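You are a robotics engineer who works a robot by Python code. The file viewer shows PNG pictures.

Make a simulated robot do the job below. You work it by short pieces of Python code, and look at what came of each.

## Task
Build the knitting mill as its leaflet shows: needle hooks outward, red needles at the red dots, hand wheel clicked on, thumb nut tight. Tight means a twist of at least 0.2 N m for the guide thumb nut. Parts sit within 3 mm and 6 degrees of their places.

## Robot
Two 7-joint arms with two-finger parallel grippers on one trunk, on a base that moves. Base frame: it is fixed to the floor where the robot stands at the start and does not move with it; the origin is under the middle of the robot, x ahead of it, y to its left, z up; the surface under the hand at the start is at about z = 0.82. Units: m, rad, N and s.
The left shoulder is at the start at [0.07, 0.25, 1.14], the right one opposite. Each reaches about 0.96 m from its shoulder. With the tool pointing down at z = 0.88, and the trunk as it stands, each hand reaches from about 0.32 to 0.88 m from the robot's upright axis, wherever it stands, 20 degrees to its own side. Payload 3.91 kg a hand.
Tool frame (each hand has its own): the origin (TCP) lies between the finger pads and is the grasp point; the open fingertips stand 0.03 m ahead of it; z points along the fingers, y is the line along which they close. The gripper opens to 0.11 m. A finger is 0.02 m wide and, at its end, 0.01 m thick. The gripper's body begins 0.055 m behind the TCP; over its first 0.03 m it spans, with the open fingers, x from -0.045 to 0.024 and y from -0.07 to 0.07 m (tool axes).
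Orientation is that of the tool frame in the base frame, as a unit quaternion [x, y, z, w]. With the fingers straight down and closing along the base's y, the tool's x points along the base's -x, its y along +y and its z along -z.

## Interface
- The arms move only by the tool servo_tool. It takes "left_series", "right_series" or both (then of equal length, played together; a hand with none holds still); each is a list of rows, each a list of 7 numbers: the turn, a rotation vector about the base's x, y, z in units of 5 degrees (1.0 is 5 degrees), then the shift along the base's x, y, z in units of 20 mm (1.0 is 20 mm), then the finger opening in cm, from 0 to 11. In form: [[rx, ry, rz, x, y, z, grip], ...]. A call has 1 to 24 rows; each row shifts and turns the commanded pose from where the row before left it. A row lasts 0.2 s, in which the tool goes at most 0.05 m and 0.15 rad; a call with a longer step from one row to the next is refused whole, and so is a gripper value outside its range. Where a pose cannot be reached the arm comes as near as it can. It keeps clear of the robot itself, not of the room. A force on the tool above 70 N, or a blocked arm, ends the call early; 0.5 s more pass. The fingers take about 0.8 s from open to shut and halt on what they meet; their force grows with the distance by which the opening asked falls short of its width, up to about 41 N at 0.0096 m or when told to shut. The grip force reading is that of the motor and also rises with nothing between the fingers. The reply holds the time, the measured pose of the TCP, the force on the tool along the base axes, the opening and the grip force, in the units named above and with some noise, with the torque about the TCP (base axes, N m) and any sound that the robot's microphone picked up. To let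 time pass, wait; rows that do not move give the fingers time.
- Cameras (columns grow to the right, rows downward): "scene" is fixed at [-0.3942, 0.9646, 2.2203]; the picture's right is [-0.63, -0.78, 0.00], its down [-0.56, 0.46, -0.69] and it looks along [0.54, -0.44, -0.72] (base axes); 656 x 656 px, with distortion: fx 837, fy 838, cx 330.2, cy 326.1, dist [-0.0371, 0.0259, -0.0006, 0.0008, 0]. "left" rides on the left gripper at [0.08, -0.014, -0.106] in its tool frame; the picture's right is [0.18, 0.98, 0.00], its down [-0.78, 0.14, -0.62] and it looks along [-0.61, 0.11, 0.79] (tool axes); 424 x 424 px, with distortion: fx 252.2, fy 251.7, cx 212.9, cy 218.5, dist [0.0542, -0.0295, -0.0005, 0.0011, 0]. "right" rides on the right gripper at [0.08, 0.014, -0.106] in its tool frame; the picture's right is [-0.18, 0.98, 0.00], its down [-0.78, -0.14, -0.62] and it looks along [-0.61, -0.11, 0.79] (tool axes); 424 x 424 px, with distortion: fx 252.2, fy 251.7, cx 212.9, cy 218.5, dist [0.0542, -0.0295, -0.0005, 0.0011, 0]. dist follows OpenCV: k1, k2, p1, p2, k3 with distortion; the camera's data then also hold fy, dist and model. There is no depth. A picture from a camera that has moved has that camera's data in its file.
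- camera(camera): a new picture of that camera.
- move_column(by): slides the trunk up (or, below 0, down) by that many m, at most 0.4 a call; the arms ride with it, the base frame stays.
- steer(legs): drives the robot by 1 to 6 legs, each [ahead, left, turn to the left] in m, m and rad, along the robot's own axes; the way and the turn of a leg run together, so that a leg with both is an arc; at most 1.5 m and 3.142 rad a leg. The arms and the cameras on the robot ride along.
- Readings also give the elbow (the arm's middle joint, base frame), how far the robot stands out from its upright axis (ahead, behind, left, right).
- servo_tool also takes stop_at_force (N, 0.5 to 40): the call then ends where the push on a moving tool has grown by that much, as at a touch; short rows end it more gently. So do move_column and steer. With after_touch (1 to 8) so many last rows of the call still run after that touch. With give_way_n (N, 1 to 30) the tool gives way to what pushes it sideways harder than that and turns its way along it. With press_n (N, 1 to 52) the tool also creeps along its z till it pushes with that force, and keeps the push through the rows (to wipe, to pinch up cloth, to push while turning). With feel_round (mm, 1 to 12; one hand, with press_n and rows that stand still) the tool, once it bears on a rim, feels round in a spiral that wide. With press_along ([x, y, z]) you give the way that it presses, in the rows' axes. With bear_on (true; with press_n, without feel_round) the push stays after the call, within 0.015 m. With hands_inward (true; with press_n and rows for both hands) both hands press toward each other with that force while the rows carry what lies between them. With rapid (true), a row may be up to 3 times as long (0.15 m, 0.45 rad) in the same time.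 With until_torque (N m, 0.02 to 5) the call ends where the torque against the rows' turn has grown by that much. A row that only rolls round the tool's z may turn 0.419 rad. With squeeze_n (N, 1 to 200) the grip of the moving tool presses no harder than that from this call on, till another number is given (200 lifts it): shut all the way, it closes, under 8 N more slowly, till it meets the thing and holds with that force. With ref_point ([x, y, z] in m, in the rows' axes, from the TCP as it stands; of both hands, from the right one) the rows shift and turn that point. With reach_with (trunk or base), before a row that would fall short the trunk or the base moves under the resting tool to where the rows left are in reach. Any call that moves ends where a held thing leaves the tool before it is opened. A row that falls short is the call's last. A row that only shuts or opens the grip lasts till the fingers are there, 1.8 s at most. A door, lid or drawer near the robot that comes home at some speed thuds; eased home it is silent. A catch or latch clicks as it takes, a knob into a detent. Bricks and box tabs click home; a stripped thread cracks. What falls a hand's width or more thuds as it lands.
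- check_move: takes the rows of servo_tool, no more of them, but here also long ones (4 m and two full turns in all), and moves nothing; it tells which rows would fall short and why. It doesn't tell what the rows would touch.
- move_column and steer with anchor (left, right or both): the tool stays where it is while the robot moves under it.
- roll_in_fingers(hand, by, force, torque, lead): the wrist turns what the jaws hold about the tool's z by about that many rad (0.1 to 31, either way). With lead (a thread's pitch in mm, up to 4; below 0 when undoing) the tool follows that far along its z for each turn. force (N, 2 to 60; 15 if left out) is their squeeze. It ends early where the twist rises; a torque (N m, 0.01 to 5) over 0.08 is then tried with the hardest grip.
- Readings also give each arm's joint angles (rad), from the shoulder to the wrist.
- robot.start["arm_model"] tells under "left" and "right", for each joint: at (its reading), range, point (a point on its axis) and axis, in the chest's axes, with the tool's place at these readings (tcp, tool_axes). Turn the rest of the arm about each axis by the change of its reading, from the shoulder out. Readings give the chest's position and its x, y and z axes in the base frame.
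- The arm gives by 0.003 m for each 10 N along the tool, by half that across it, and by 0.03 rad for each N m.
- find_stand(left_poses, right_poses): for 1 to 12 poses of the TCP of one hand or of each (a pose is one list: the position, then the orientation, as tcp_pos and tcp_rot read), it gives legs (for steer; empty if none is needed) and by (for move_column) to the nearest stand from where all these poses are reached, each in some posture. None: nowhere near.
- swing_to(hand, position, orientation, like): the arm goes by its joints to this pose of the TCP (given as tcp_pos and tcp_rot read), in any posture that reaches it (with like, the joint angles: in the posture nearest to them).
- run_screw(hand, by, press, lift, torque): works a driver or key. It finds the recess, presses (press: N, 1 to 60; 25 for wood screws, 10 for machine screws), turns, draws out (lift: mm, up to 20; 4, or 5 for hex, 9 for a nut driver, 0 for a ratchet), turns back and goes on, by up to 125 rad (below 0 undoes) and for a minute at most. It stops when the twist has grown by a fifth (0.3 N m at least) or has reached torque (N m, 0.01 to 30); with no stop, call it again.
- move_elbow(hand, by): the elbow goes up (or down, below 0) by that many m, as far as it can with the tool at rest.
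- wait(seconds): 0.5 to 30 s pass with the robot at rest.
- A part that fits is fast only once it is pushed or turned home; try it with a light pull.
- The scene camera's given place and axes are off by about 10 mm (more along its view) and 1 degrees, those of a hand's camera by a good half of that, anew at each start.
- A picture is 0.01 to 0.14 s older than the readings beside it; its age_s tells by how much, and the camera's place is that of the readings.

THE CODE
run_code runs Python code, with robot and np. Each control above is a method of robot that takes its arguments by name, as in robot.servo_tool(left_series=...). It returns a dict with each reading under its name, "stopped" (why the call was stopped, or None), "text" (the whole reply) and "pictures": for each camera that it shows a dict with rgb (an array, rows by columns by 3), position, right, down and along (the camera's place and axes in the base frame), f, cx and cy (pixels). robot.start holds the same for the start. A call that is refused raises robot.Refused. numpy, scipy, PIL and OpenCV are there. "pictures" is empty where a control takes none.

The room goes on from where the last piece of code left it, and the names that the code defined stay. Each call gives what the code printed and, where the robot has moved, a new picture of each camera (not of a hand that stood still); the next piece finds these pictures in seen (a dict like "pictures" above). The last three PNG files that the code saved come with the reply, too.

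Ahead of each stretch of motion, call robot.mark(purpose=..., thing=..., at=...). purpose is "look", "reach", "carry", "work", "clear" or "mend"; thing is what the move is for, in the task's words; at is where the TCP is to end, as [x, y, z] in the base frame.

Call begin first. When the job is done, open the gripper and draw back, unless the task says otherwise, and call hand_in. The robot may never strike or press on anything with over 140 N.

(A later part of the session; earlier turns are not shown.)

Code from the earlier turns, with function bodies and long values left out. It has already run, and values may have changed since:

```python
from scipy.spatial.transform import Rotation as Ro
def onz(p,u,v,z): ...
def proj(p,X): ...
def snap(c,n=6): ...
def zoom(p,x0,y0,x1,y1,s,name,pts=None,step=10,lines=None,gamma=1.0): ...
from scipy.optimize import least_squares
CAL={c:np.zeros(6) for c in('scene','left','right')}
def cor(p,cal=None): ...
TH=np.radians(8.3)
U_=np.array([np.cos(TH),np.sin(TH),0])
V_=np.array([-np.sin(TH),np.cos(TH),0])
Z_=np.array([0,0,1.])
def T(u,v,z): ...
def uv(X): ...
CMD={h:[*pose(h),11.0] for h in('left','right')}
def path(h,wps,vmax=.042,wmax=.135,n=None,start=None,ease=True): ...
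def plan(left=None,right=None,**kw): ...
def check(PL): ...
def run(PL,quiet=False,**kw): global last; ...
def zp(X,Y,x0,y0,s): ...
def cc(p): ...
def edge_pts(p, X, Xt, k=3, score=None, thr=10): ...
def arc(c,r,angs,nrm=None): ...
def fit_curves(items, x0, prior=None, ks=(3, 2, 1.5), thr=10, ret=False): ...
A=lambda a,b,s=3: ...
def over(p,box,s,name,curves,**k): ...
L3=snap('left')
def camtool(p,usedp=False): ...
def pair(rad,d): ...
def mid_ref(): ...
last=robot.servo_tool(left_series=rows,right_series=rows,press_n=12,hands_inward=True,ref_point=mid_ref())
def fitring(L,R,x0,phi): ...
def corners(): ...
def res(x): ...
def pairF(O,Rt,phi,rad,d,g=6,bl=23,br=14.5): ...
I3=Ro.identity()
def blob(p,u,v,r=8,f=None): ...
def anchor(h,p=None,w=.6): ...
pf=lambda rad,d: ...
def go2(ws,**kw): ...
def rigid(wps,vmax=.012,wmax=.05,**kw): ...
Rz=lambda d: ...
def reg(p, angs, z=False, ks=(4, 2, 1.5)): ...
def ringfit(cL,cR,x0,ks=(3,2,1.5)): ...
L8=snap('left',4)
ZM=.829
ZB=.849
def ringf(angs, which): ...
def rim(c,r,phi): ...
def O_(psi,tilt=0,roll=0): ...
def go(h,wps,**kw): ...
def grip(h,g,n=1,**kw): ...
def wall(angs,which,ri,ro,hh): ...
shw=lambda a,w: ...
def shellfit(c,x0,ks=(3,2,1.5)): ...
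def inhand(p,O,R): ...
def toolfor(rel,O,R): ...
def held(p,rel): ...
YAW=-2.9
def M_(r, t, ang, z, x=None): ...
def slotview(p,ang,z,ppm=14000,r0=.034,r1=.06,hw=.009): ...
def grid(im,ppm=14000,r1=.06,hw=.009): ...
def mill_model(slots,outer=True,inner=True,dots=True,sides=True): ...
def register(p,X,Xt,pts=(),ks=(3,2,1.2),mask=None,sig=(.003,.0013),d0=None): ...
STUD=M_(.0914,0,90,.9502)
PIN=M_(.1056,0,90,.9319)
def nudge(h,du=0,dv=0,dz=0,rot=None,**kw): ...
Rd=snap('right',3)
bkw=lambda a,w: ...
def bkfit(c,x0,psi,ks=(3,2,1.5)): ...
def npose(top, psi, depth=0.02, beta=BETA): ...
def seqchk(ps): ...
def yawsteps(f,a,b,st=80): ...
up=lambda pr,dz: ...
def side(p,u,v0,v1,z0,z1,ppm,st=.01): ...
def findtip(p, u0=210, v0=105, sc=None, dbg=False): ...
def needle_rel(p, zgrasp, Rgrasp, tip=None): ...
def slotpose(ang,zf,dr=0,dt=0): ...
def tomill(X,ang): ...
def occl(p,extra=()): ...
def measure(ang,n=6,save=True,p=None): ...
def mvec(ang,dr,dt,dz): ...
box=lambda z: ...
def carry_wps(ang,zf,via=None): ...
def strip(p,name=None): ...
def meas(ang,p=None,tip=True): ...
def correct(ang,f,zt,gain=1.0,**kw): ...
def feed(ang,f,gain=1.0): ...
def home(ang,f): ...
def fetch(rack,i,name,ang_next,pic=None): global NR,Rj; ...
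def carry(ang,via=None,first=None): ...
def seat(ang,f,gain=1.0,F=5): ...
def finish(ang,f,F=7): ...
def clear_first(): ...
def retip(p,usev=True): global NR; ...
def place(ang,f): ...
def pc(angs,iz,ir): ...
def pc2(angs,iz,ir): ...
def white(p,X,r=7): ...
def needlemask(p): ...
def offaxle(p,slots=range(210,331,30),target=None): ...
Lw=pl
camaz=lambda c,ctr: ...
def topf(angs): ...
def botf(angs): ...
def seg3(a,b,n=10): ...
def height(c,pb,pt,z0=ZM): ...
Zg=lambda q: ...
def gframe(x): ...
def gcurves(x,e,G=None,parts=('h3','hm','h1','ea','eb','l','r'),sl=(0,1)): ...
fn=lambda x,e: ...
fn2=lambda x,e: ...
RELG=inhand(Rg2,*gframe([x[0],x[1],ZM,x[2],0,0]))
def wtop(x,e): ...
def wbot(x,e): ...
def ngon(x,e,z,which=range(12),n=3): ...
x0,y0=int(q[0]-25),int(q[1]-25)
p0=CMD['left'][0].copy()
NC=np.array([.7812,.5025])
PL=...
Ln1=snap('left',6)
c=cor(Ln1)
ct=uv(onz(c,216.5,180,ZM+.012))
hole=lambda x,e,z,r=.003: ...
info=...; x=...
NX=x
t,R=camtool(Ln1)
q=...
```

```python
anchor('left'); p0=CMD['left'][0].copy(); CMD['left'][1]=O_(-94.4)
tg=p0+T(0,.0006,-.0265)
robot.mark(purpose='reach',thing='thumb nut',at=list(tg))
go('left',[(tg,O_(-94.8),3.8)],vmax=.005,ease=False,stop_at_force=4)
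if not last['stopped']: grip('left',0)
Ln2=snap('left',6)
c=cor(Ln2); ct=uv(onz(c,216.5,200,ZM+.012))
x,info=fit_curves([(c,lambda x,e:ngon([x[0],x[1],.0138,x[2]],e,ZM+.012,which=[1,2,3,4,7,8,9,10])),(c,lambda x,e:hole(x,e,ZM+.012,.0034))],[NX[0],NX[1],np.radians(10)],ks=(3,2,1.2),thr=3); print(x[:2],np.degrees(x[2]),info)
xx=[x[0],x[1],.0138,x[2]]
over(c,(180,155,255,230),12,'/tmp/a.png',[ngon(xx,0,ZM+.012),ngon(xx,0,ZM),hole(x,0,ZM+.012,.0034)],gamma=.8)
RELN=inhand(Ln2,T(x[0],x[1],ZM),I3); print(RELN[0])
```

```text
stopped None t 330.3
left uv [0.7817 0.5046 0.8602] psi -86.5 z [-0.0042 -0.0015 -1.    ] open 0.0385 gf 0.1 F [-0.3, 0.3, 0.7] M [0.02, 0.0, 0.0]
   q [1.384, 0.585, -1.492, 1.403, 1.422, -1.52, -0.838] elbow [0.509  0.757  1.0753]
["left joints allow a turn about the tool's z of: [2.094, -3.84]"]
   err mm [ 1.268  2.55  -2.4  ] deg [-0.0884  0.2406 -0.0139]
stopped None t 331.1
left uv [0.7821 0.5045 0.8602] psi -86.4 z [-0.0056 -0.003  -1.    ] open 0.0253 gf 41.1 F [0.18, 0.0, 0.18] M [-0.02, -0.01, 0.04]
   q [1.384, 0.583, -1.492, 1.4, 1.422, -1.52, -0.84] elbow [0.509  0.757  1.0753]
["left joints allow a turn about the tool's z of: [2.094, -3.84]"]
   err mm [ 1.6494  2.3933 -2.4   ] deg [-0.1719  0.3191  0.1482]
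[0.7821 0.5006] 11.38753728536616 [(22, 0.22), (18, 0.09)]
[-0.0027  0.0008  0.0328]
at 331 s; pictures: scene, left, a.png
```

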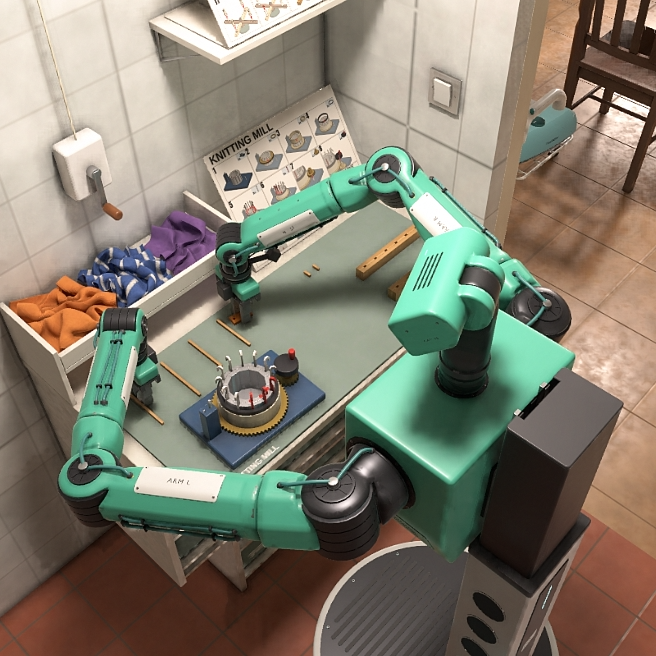

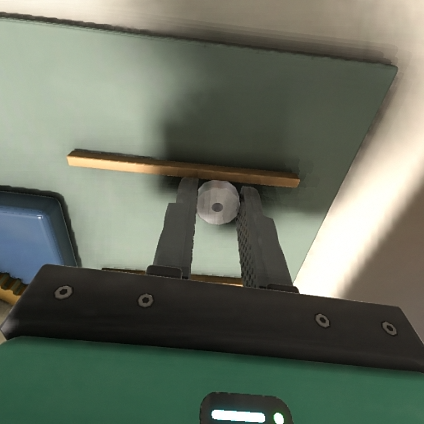

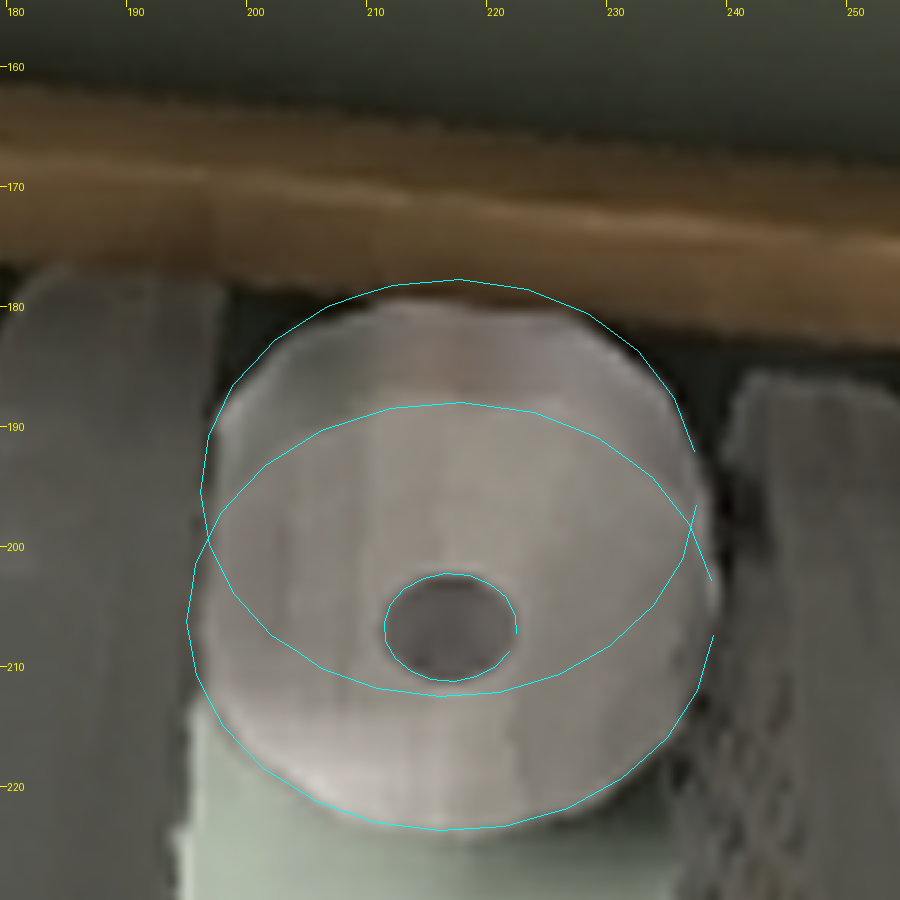

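```python
anchor('left',Ln2,w=.5); print(uv(CMD['left'][0]))
pl0=CMD['left'][0].copy(); pr0=CMD['right'][0].copy()
RGo=Ro.from_rotvec([0,0,np.radians(-90+YAW)+TH])
tG,RG=toolfor(RELG,M_(.066,0,90,.975),RGo); print(uv(tG))
PL=plan(right=[(pr0+T(-.002,0,.04),None,None),(T(.78,.21,.955),O_(-272),None),(T(.72,.255,1.01),O_(-190),None),(T(.645,.36,1.02),O_(-105),None),(tG,RG,None)],
        left=[(pl0+T(0,-.001,.04),None,None),(T(.765,.55,.96),None,None),(T(.725,.625,1.0),O_(-100),None)],wmax=.148)
print(len(PL['left']),check(PL))
robot.mark(purpose='carry',thing='guide',at=list(tG))
run(PL)
Rg3=snap('right',6)
zoom(cor(Rg3),120,40,320,240,4.5,'/tmp/a.png',pts=proj(cor(Rg3),np.array([STUD,PIN])),gamma=.8)
```

```text
[0.7819 0.504  0.861 ]
[0.5935 0.4412 1.0068]
26 every row is in reach
stopped None t 337.7
left uv [0.7259 0.6264 0.9998] psi -91.9 z [ 0.0028 -0.     -1.    ] open 0.0253 gf 41.4 F [0.1, 0.2, 1.0] M [0.01, 0.0, -0.01]
   q [1.552, 0.897, -1.405, 1.639, 1.564, -1.717, -1.011] elbow [0.4378 0.8559 1.1369]
right uv [0.5937 0.444  1.0075] psi -84.8 z [ 0.0013  0.0015 -1.    ] open 0.0232 gf 40.7 F [0.6, -0.1, -0.7] M [0.0, 0.02, 0.0]
   q [1.871, -0.007, -1.744, 1.573, -1.269, 1.4, 0.01] elbow [0.5543 0.0774 1.2565]
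["left joints allow a turn about the tool's z of: [1.92, -4.014]", "right joints allow a turn about the tool's z of: [3.316, -2.967]"]
   err mm [ 0.9237  1.3691 -0.2   ] deg [-0.0024 -0.162  -0.2448]
   err mm [0.2034 2.8036 0.745 ] deg [ 0.1972 -0.0424 -0.1432]
at 338 s; pictures: scene, right, left, a.png
```

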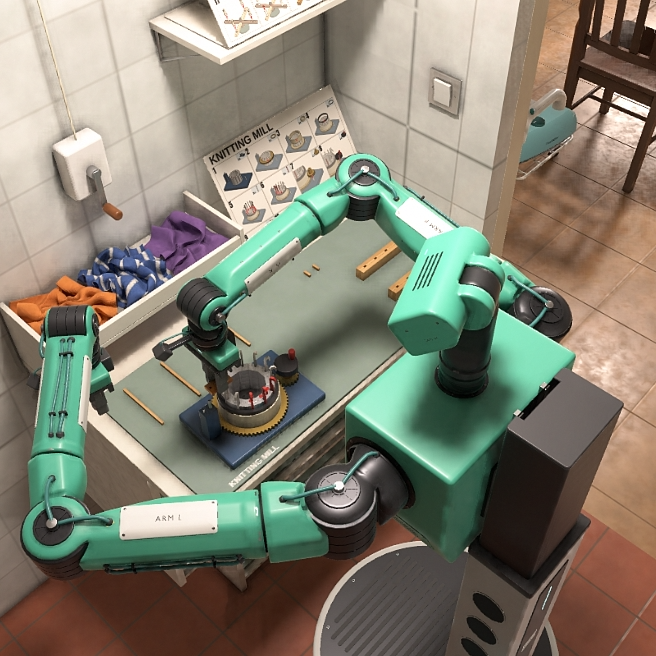

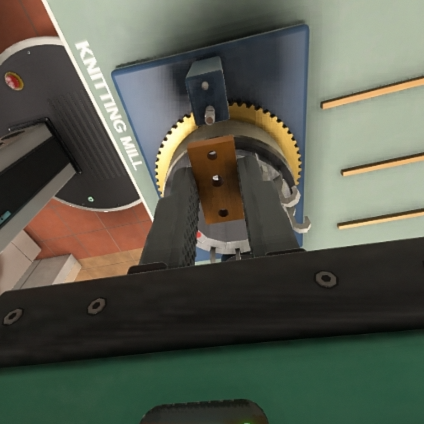

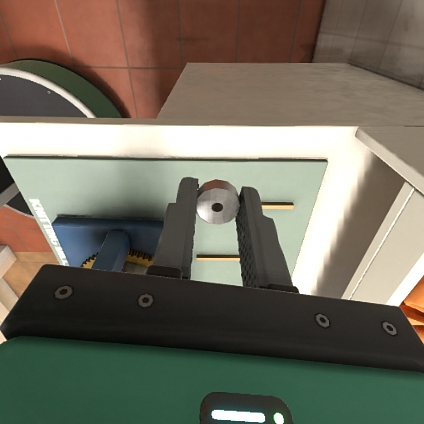

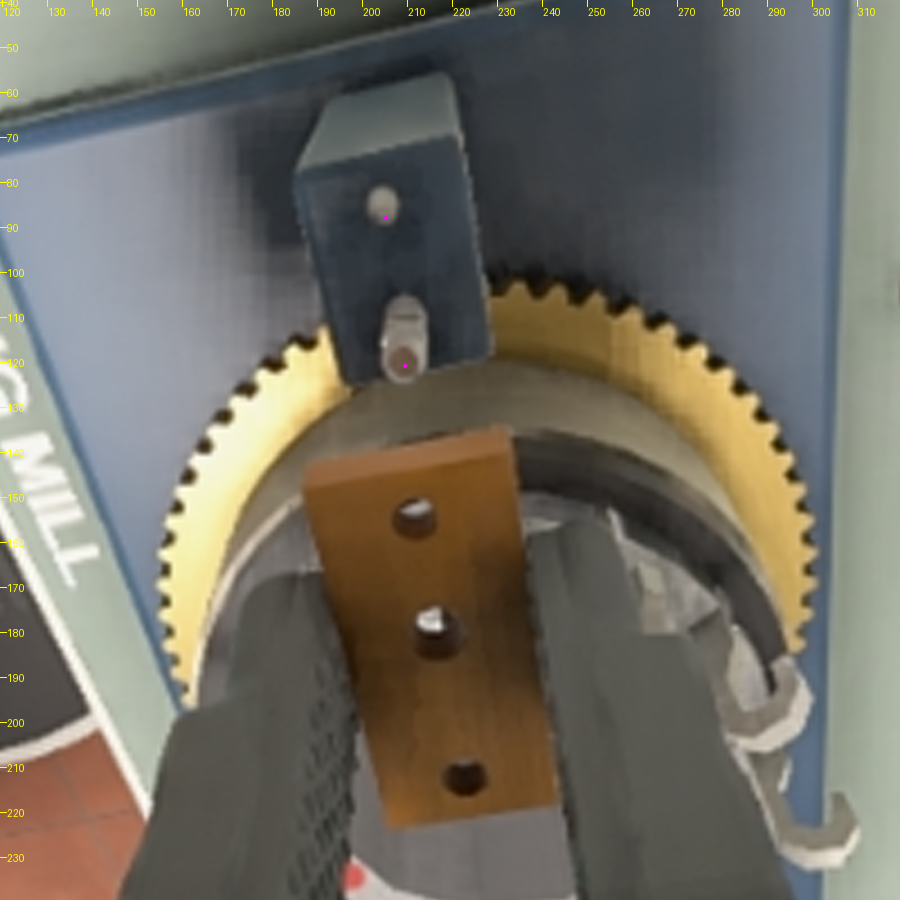

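```python
zoom(Rg3,175,50,245,130,12,'/tmp/a.png',gamma=.7)
zoom(Lw,170,200,220,250,18,'/tmp/b.png',gamma=.9,step=5)
ps=snap('scene',8); zoom(ps,190,395,230,445,18,'/tmp/c.png',gamma=.8,step=5)
```

```text
at 338 s; pictures: a.png, b.png, c.png
```

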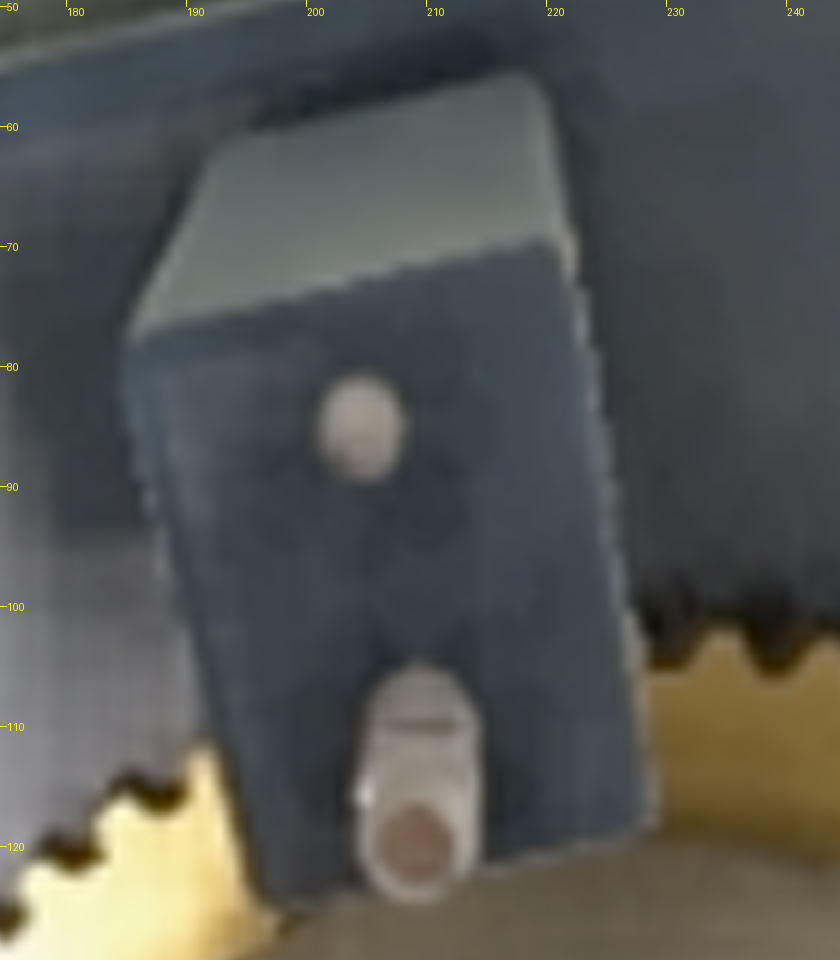

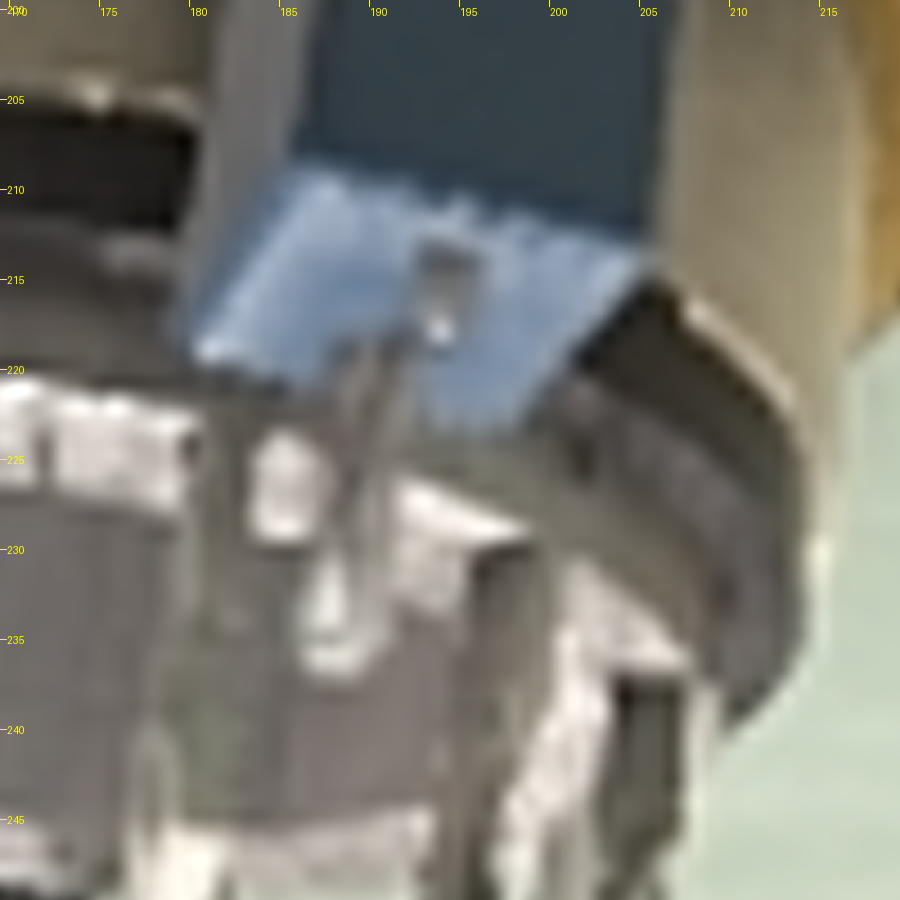

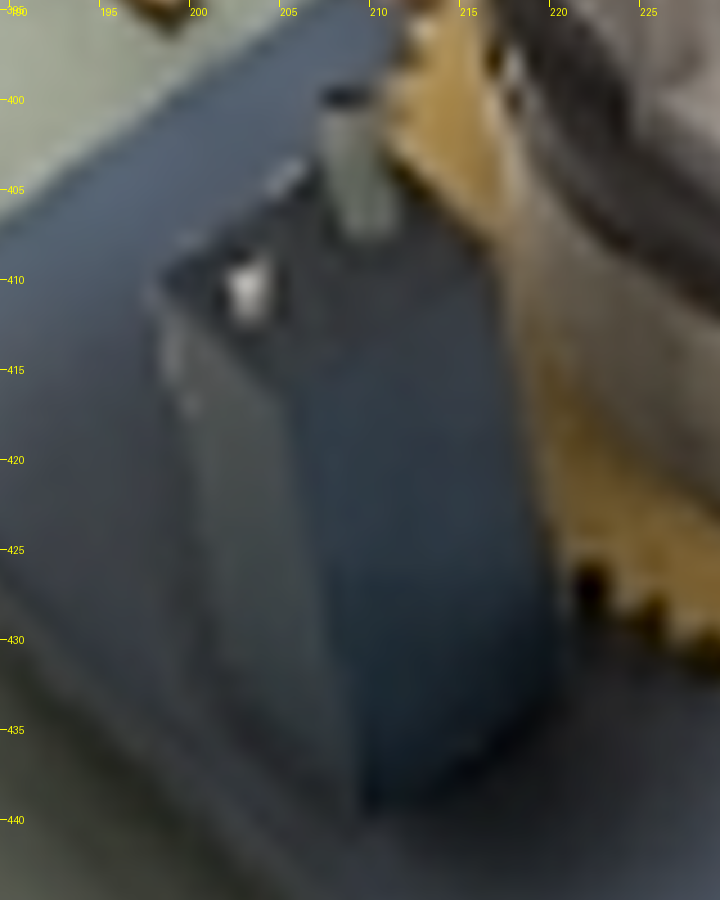

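```python
def postpts(x):
    # x: u,v of stud, yaw, zt, rin, rout, hw, zs, zp
    er=Ro.from_rotvec([0,0,x[2]]).apply(V_); et=np.cross(er,Z_); S=T(x[0],x[1],0)
    P_=lambda r,t,z:S+r*er+t*et+z*Z_
    zc=x[3]-.0012
    return dict(st=P_(0,0,x[7]),sb=P_(0,0,x[3]),pt=P_(.015,0,x[8]),pb=P_(.015,0,x[3]),pm=P_(.015,0,(x[3]+x[8])/2),
      om=P_(x[5],-x[6],zc),op=P_(x[5],x[6],zc),im=P_(x[4],-x[6],zc),ip=P_(x[4],x[6],zc),bm=P_(x[5],-x[6],ZB),bp=P_(x[5],x[6],ZB))
OBS=[(Rg3,(175,50,12),dict(st=(416,843),sb=(419,716),pm=(361,428),om=(118,352),op=(574,232),ip=(660,826),im=(258,918),bm=(213,148),bp=(542,64))),
     (L8,(317,126,9),dict(st=(638,505),sb=(380,462),pt=(579,624),pb=(524,607),ip=(153,487),im=(440,216),om=(708,532),op=(420,782))),
     (Rd,(158,-8,9),dict(st=(492,469),im=(168,418),ip=(575,792))),
     (Lw,(170,200,18),dict(st=(338,650),om=(295,155),op=(655,250),im=(178,350),pt=(440,338)))]
def res(y):
    Pp=postpts(y[:9]); o=[]
    for i,(p,z,ob) in enumerate(OBS):
        d=y[9+6*i:15+6*i]; c=cor(p,{p['cam']:CAL[p['cam']]+d})
        for k,q in ob.items(): o+=list((proj(c,Pp[k])[0]-zp(*q,*z))/.4)
        o+=list(d[:3]/.003)+list(d[3:]/.0012)
    return np.array(o)
s=least_squares(res,np.r_[.595,.4675,np.radians(YAW),.926,-.009,.022,.012,.95,.932,np.zeros(24)],x_scale=.001,loss='soft_l1')
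PX=s.x[:9]; print(PX[:2],np.degrees(PX[2]),PX[3:]); print(np.round(res(s.x),1))
print(np.sqrt(np.diag(np.linalg.inv(s.jac.T@s.jac)))[:9])
Rg3['dp']=s.x[9:15]; print(Rg3['dp'])
PP=postpts(PX)
# guide in hand, now
c=cc(Rg3); t,R=camtool(Rg3,True); O=t+R.apply(RELG[0]); Rg=R*RELG[1]
ex=Rg.apply([1,0,0]); x0=[*uv(O),np.arctan2(ex[1],ex[0])-TH]
fn=lambda x,e:np.vstack(gcurves([x[0],x[1],x0[2],x[2],0,0],e,parts=('h3','hm','h1','ea','eb','l','r')))
x,info=fit_curves([(c,fn)],[x0[0],x0[1],x0[3]],ks=(1.5,1),thr=4); print(np.array(x0),x,np.degrees([x0[3],x[2]]),info)
over(c,(150,40,290,240),4.5,'/tmp/a.png',gcurves([x[0],x[1],x0[2],x[2],0,0],0,parts=('h3','hm','h1','ea','eb','l','r','ba')),pts=proj(c,np.array(list(PP.values()))),gamma=.8)
```

```text
[0.595  0.4679] -2.539167655445472 [ 0.9279 -0.0086  0.0205  0.0116  0.9498  0.9332]
[ 0.8  0.2  0.9  0.9  0.5 -0.3  0.7 -2.3 -1.4  1.1 -0.9  0.9 -0.5 -1.1  0.3 -1.2 -1.3  0.3  0.3 -0.7  0.2  0.3  0.   0.5 -0.8  0.8  1.7 -2.9  0.5 -0.2 -0.
 -0.2 -0.9  2.   0.8  0.3 -0.4 -1.1 -0.2  0.1  0.4  0.2 -0.2  0.  -0.2  0.1  0.1 -0.5 -1.8  1.3  1.  -0.2 -0.3  0.  -0.6 -0.7  0.4 -0.7 -0.2  1.8  0.6  0.2
  0.4 -0.2 -0.7 -0.7  0.1 -0.7  0.5  0.4  0.1  0.9 -0.7 -0.2]
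[0.0008 0.0008 0.006  0.0012 0.0002 0.0002 0.0001 0.0011 0.0012]
[ 0.0009 -0.0022  0.0007  0.0003  0.      0.0006]
[ 0.5935  0.445   0.9742 -1.6275] [ 0.5937  0.445  -1.6306] [-93.2493 -93.4245] [(72, 0.2)]
at 338 s; pictures: a.png
```

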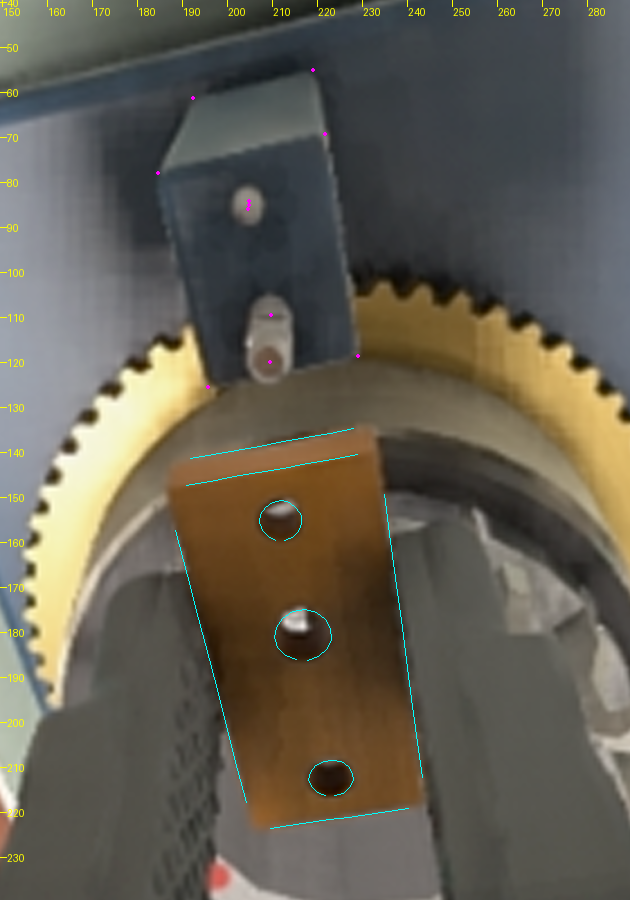

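```python
RELG=inhand(Rg3,*gframe([x[0],x[1],x0[2],x[2],0,0]))
RELG=(RELG[0],Ro.from_rotvec([0,0,(RELG[1]*Ro.from_euler('y',180,degrees=True)).as_rotvec()[2]])*Ro.from_euler('y',180,degrees=True)); print(RELG[0],RELG[1].as_matrix())
STUD=PP['st']; PYAW=-2.7
RGo=Ro.from_rotvec([0,0,np.radians(-90+PYAW)+TH])
def moveheld(h,p,rel,O,Rt,gain=1.):
    t,R=camtool(p,'dp' in p); tn,Rn=toolfor(rel,O,Rt)
    return CMD[h][0]+gain*(tn-t),Ro.from_rotvec(gain*(Rn*R.inv()).as_rotvec())*CMD[h][1]
tg,Rt=moveheld('right',Rg3,RELG,T(PX[0],PX[1]+.0003,.9615),RGo); print(uv(tg)-uv(CMD['right'][0]),(Rt*CMD['right'][1].inv()).as_rotvec(degrees=True))
robot.mark(purpose='carry',thing='guide',at=list(tg))
p0=CMD['right'][0].copy()
go('right',[(p0+(tg-p0)*[.8,.8,.35],Rt,None),(tg,Rt,None)],vmax=.01)
Rg4=snap('right',6)
zoom(cor(Rg4),150,60,290,240,5,'/tmp/a.png',pts=proj(cor(Rg4),np.array(list(PP.values()))),gamma=.8)
```

```text
[0.001  0.0003 0.0318] [[-1.     -0.0019  0.    ]
 [-0.0019  1.      0.    ]
 [-0.      0.     -1.    ]]
[ 0.0012  0.0232 -0.0127] [ 0.0397 -0.1908  0.7245]
stopped None t 339.8
right uv [0.5947 0.4669 0.9953] psi -84.0 z [ 0.004   0.0045 -1.    ] open 0.0232 gf 40.9 F [0.6, 0.7, -1.3] M [0.01, 0.0, -0.01]
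   q [1.85, -0.061, -1.751, 1.518, -1.286, 1.389, -0.002] elbow [0.5549 0.1005 1.2479]
["right joints allow a turn about the tool's z of: [3.316, -2.967]"]
   err mm [-0.0097  2.4984  1.2791] deg [ 0.3268 -0.0031 -0.0573]
at 340 s; pictures: scene, right, a.png
```

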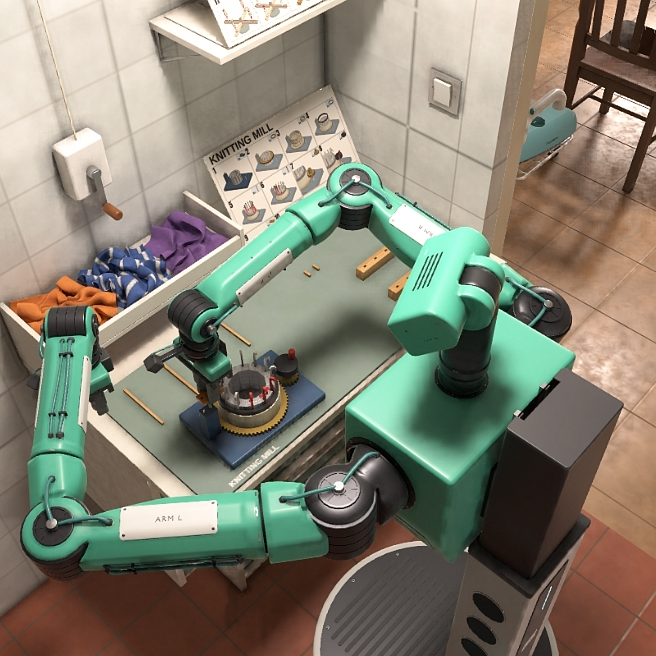

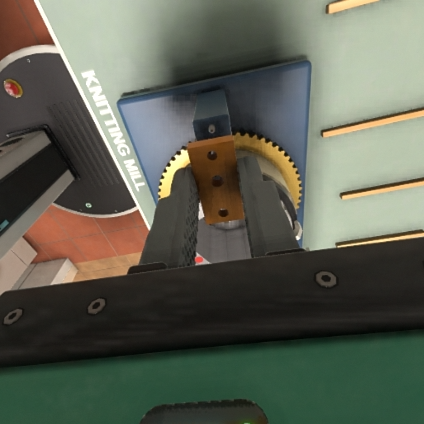

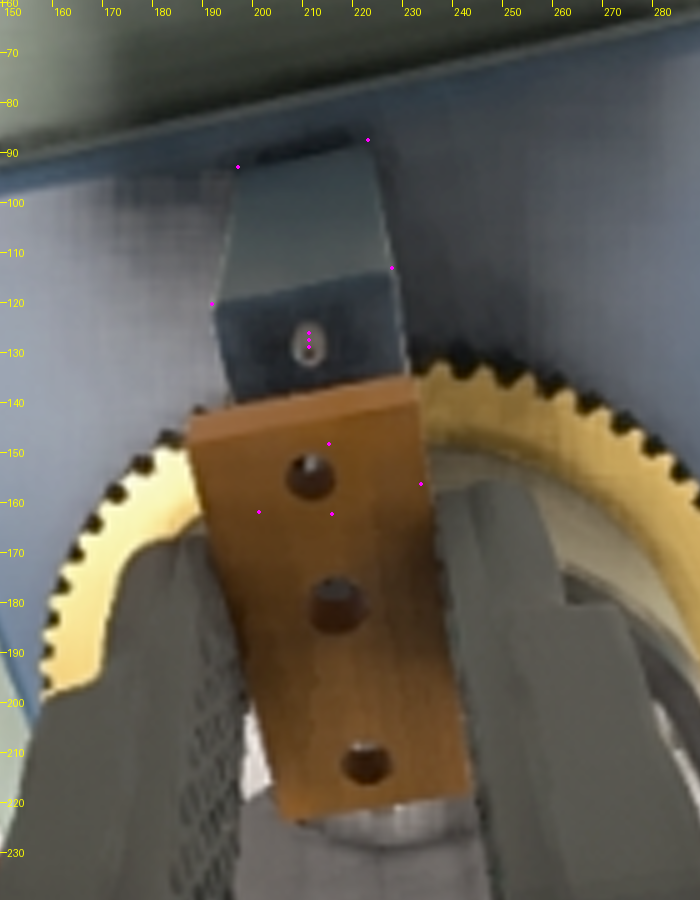

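```python
c3=cc(Rg3)
def lineset(c,specs):
    X=[];Xt=[]
    for (a,b,z,n) in specs:
        A_,B_=onz(c,*a,z),onz(c,*b,z); s=np.linspace(0,1,n)[:,None]; P0=A_+(B_-A_)*s; P1=P0+(B_-A_)*.01
        m,nn,ok=edge_pts(c,P0,P1,2,None,5); Q=np.array([onz(c,*q,z) for q in m[ok]])
        ctr=Q.mean(0); d=np.linalg.svd(Q-ctr)[2][0]; Q=ctr+((Q-ctr)@d)[:,None]*d
        X.append(Q); Xt.append(Q+d*1e-4); print(ok.sum(),n,end='; ')
    return np.vstack(X),np.vstack(Xt)
zt=PX[3]
specs=[((189,76.5),(217,70),zt-.001,12),((184.6,81),(188.5,97),zt-.0012,8),((222.7,73),(225.3,91),zt-.0012,8),
       ((125,66),(290,28),ZM+.002,14),((113,80),(135,140),ZM+.01,8),((309.5,40),(307,150),ZM+.01,10)]
XP=lineset(c3,specs)
zoom(c3,90,0,330,240,4,'/tmp/b.png',pts=proj(c3,XP[0]),step=20)
# pin centre
def blob(p,q,r=6):
    g=p['rgb'].astype(float).sum(2); y,x_=np.mgrid[int(q[1]-r):int(q[1]+r+2),int(q[0]-r):int(q[0]+r+2)]; w=g[y,x_]; bg=np.median(np.r_[w[0],w[-1],w[:,0],w[:,-1]]); return bg,w.max()
PINM=onz(c3,*zp(361,428,175,50,12),(zt+PX[8])/2)
print(register(Rg4,*XP,pts=[(PINM,*zp(309,344,150,60,5))]*3,ks=(3,2,1.2)))
def offguide(p):
    t,R=camtool(p,True); O=t+R.apply(RELG[0]); Rg=R*RELG[1]; ex=Rg.apply([1,0,0]); n=Rg.apply(Z_)
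    print('hole - stud mm',np.round((uv(O)-uv(STUD))*1e3,2),'small - pin',np.round((uv(O-.015*ex)-uv(PINM))*1e3,2),'yaw',np.degrees(np.arctan2(ex[1],ex[0])-TH),'tilt',np.degrees([-n@V_,n@U_])); return uv(O)-uv(STUD)
d=offguide(Rg4)
zoom(cc(Rg4),90,40,330,280,4,'/tmp/a.png',pts=proj(cc(Rg4),np.vstack([XP[0],PINM])),step=20)
```

```text
12 12; 8 8; 8 8; 11 14; 8 8; 6 10; ('reg n=51/53 med 0.13', array([-0.1, -0.3, -1.7]), array([ 0.02, -0.04,  0.05]))
hole - stud mm [-0.11 -0.82 12.14] small - pin [ 0.06 -0.78 31.45] yaw -92.64128618588576 tilt [ 0.0922 -0.1342]
at 340 s; pictures: b.png, a.png
```

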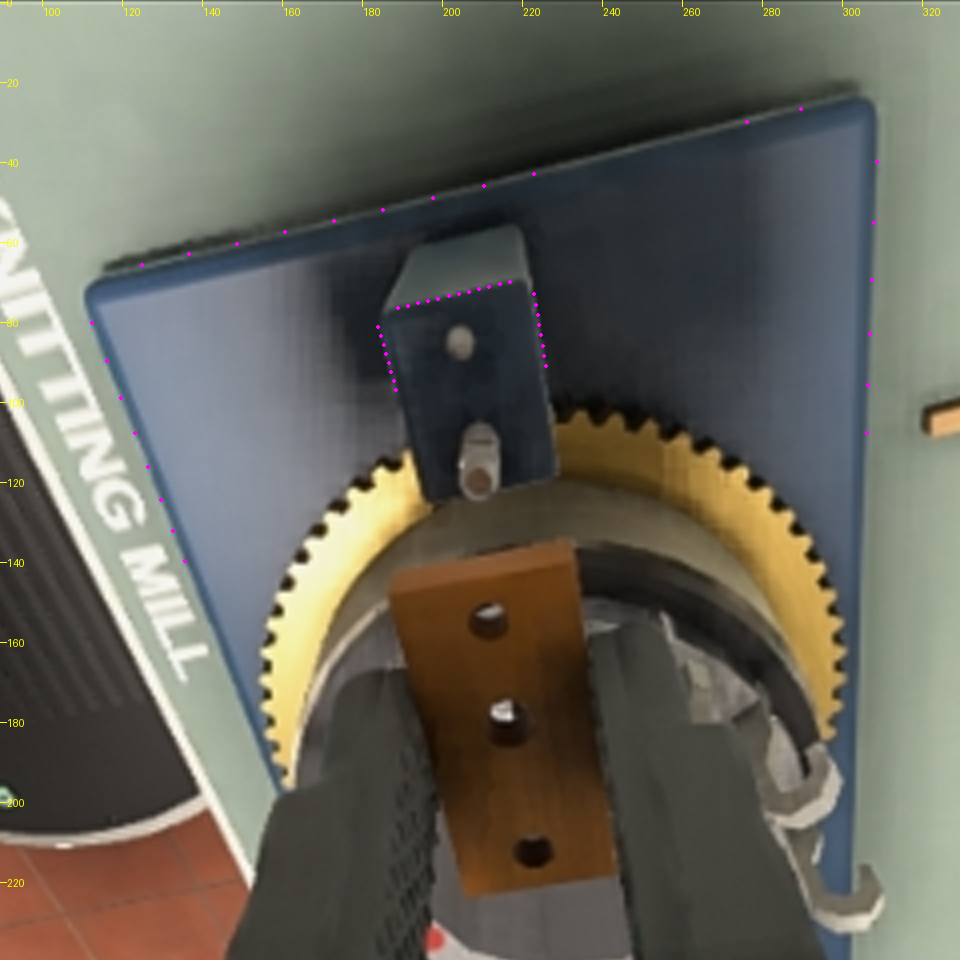

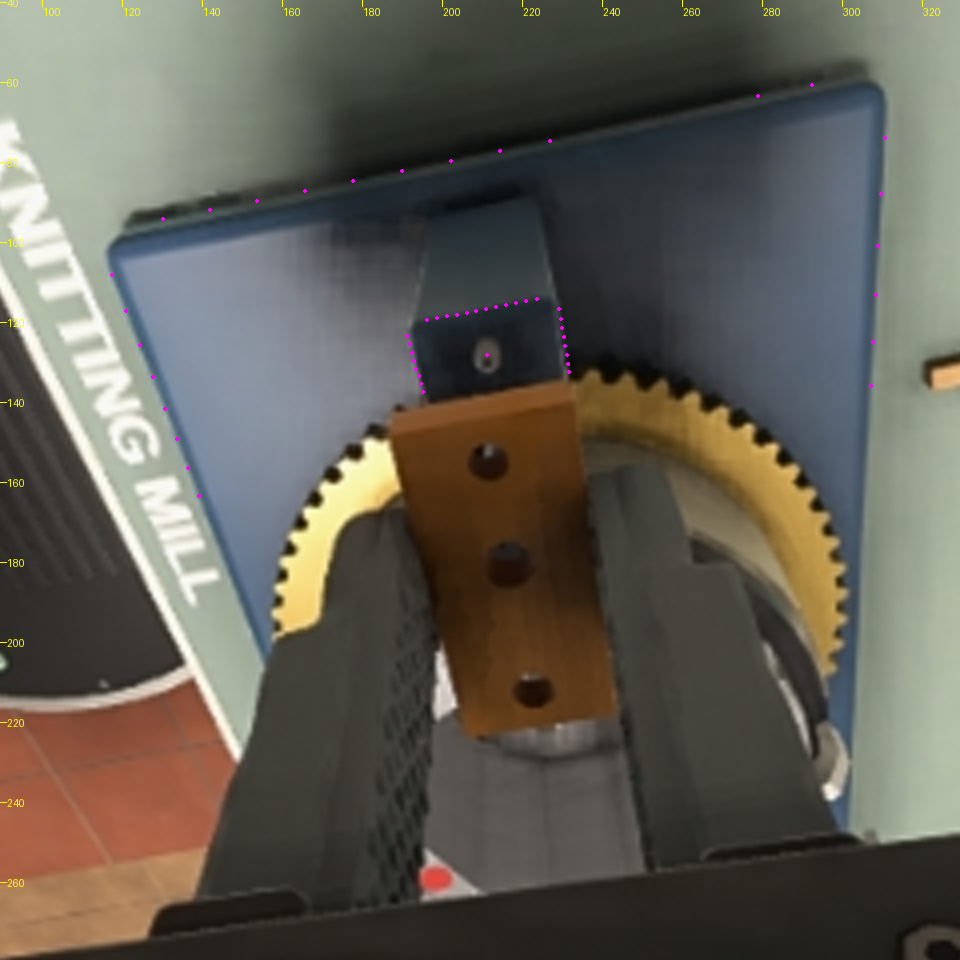

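```python
p0=CMD['right'][0].copy()
robot.mark(purpose='carry',thing='guide',at=list(p0+T(0,.0009,-.034)))
go('right',[(p0+T(.0001,.0009,-.002),None,None),(p0+T(.0001,.0009,-.037),None,None)],vmax=.003,ease=False,stop_at_force=4)
Rg5=snap('right',6)
print(register(Rg5,XP[0][28:],XP[1][28:],ks=(4,2,1.2))); d=offguide(Rg5)
zoom(cc(Rg5),150,100,290,260,6,'/tmp/a.png',pts=proj(cc(Rg5),np.array([STUD,PP['pt']])),gamma=.7)
```

```text
stopped stopped in row 13 (right hand): the force on the tool changed by as much as was asked; the commanded pose now lies on the row's line, as far along as the tool got t 343.1
right uv [0.5935 0.466  0.9607] psi -84.0 z [ 0.004   0.0045 -1.    ] open 0.0232 gf 40.5 F [0.9, 1.2, 0.0] M [0.09, -0.03, -0.02]
   q [1.817, -0.07, -1.799, 1.525, -1.316, 1.335, 0.009] elbow [0.5593 0.1019 1.2304]
["right joints allow a turn about the tool's z of: [3.316, -2.967]", "stopped in row 13 (right hand): the force on the tool changed by as much as was asked; the commanded pose now lies on the row's line, as far along as the tool got"]
   err mm [0. 0. 0.] deg [0. 0. 0.]
('reg n=25/25 med 0.10', array([ 0.2, -0.3, -2.3]), array([ 0.03, -0.03,  0.14]))
hole - stud mm [ -0.35  -0.72 -22.99] small - pin [-0.19 -0.69 -3.67] yaw -92.6125417282507 tilt [ 0.1244 -0.1974]
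at 343 s; pictures: scene, right, a.png
```

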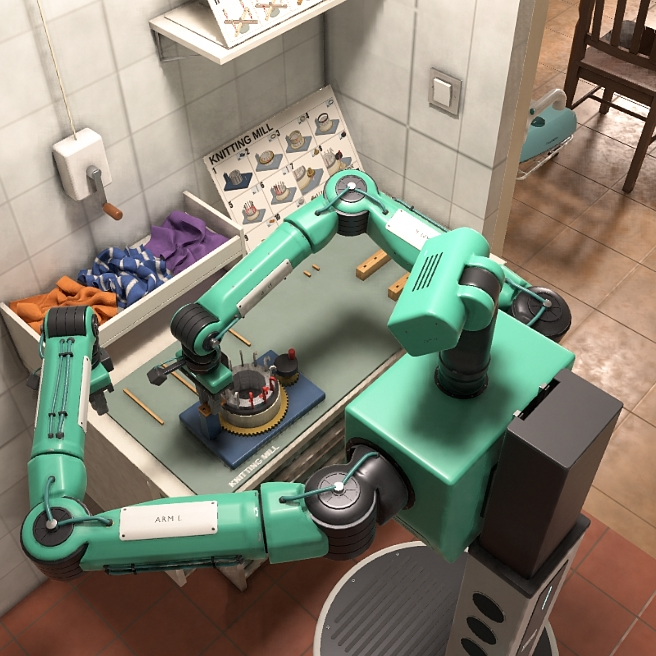

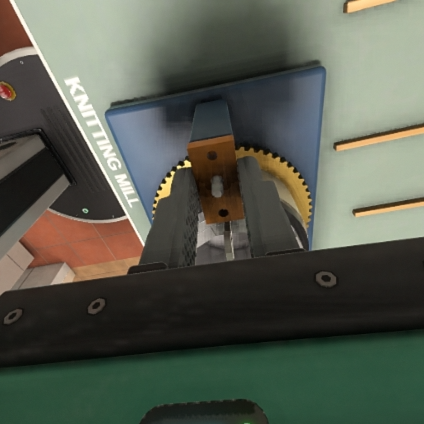

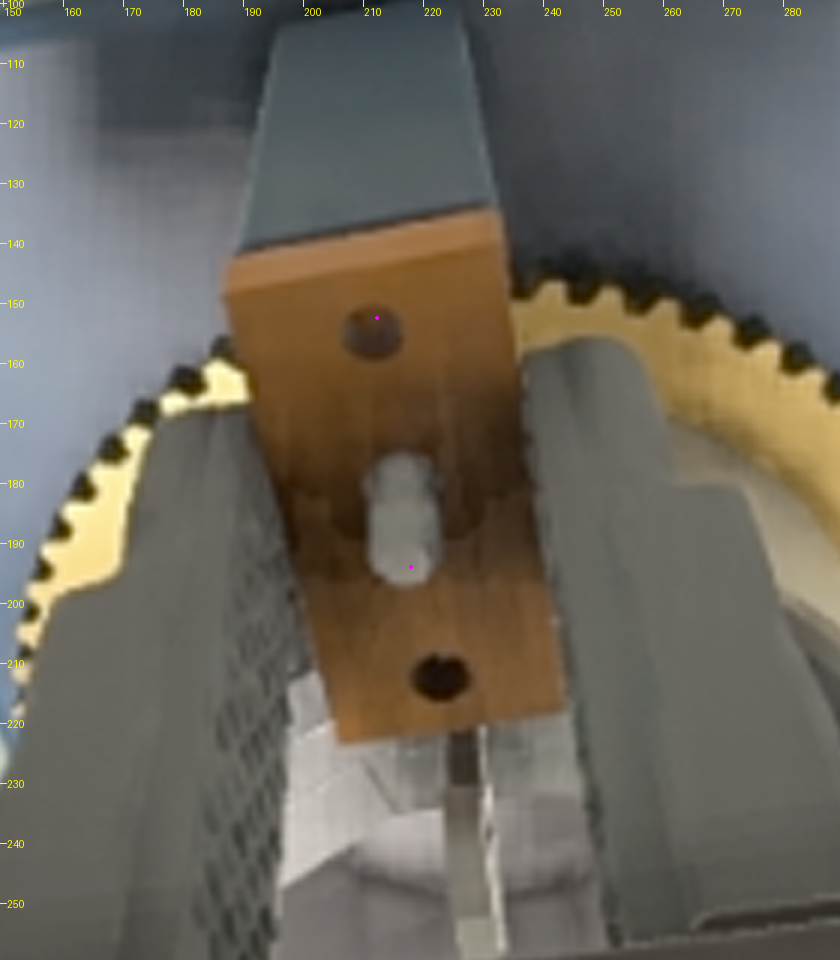

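```python
Ln3=snap('left',6); c=cor(Ln3); t,R=camtool(Ln3); O=t+R.apply(RELN[0]); ou=uv(O)
x,info=fit_curves([(c,lambda x,e:arc(T(x[0],x[1],ou[2]+.012),.0034,A(0,340,20)+e*10))],ou[:2],ks=(2,1.2),thr=3); print('nut in hand shift mm',(x-ou[:2])*1e3,info)
p0=CMD['right'][0].copy()
robot.mark(purpose='clear',thing='guide',at=list(T(.63,.12,1.08)))
grip('right',3.4,quiet=True)
Pr=path('right',[(p0+T(0,0,.035),None,3.4),(p0+T(.003,-.03,.075),None,4),(T(.615,.28,1.07),None,6),(T(.62,.10,1.08),O_(-90),8)])
tN,RN=toolfor(RELN,T(PX[0],PX[1],PX[7]+.010),Rz(94.8-50)); print(uv(tN))
Pl=path('left',[(T(.66,.55,1.01),O_(-75),None),(tN+T(.006,.008,.010),RN,None),(tN,RN,None)],vmax=.03)
Pl=[tuple(CMD['left'])]*4+Pl
n=max(len(Pl),len(Pr)); Pl+=[Pl[-1]]*(n-len(Pl)); Pr+=[Pr[-1]]*(n-len(Pr))
for a,b in zip(Pl,Pr):
    camr=b[0]+b[1].apply([.08,.014,-.106]); print(np.round(uv(a[0]),3),np.round(uv(b[0]),3),round(float(np.linalg.norm((camr-a[0])[:2])),3))
PL={'left':Pl,'right':Pr}; print(check(PL))
```

```text
nut in hand shift mm [-0.1676 -0.0916] [(18, 0.05)]
[0.5927 0.4696 0.9926]
[0.725 0.625 1.   ] [0.593 0.466 0.983] 0.14
[0.725 0.625 1.   ] [0.595 0.455 1.02 ] 0.146
[0.725 0.625 1.   ] [0.598 0.422 1.042] 0.166
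[0.725 0.625 1.   ] [0.603 0.384 1.054] 0.193
[0.715 0.614 1.003] [0.609 0.345 1.062] 0.21
[0.697 0.593 1.007] [0.613 0.305 1.067] 0.22
[0.679 0.572 1.009] [0.616 0.265 1.071] 0.233
[0.661 0.551 1.01 ] [0.617 0.225 1.075] 0.248
[0.643 0.53  1.01 ] [0.619 0.185 1.077] 0.266
[0.624 0.509 1.008] [0.62  0.144 1.079] 0.285
[0.607 0.488 1.005] [0.62  0.114 1.08 ] 0.296
[0.596 0.475 1.   ] [0.62 0.1  1.08] 0.297
[0.593 0.47  0.993] [0.62 0.1  1.08] 0.293
every row is in reach
at 344 s; pictures: scene, right
```

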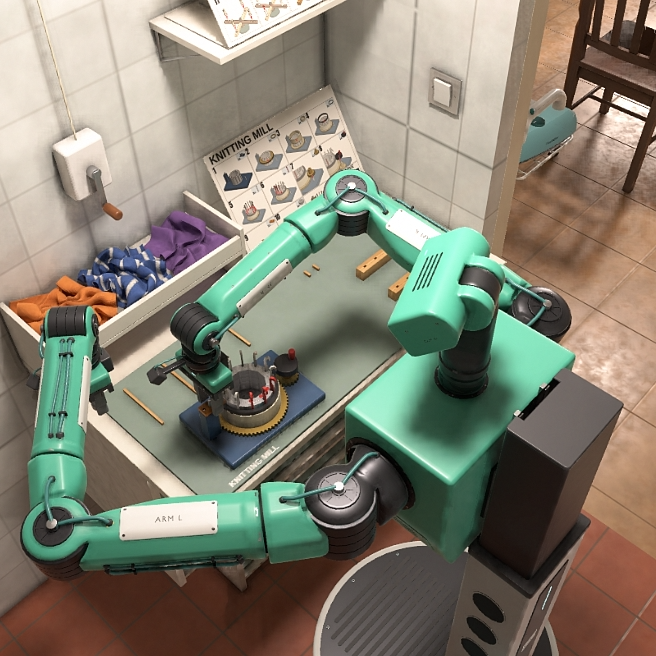

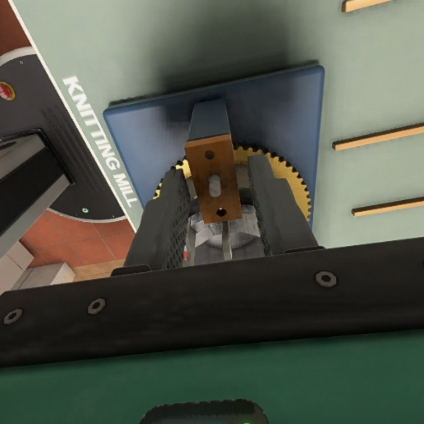

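```python
Rg6=snap('right',6)
robot.mark(purpose='carry',thing='thumb nut',at=list(tN))
run(PL)
Ln4=snap('left',6)
zoom(cor(Ln4),130,90,310,270,5,'/tmp/a.png',pts=proj(cor(Ln4),np.array(list(PP.values()))),gamma=.8)
```

```text
stopped None t 348.0
left uv [0.5937 0.4687 0.9932] psi -41.8 z [ 0.0019 -0.0007 -1.    ] open 0.0253 gf 40.6 F [-0.6, -0.2, -0.3] M [-0.01, -0.02, 0.02]
   q [1.536, 0.763, -1.405, 2.07, 1.611, -1.705, 0.435] elbow [0.4734 0.8189 1.1346]
right uv [0.6221 0.1024 1.0812] psi -81.6 z [-0.0002  0.0028 -1.    ] open 0.0804 gf 0.2 F [0.0, -0.5, -0.2] M [0.01, 0.02, -0.01]
   q [1.972, 0.813, -1.714, 1.943, -1.265, 1.609, -0.459] elbow [ 0.436  -0.2201  1.2502]
["left joints allow a turn about the tool's z of: [3.316, -2.618]", "right joints allow a turn about the tool's z of: [3.665, -2.618]"]
   err mm [ 0.9684 -0.9203  0.6125] deg [ 0.228  -0.0447 -0.1734]
   err mm [2.0936 2.3692 1.2   ] deg [0.1617 0.0117 0.1369]
at 348 s; pictures: scene, right, left, a.png
```

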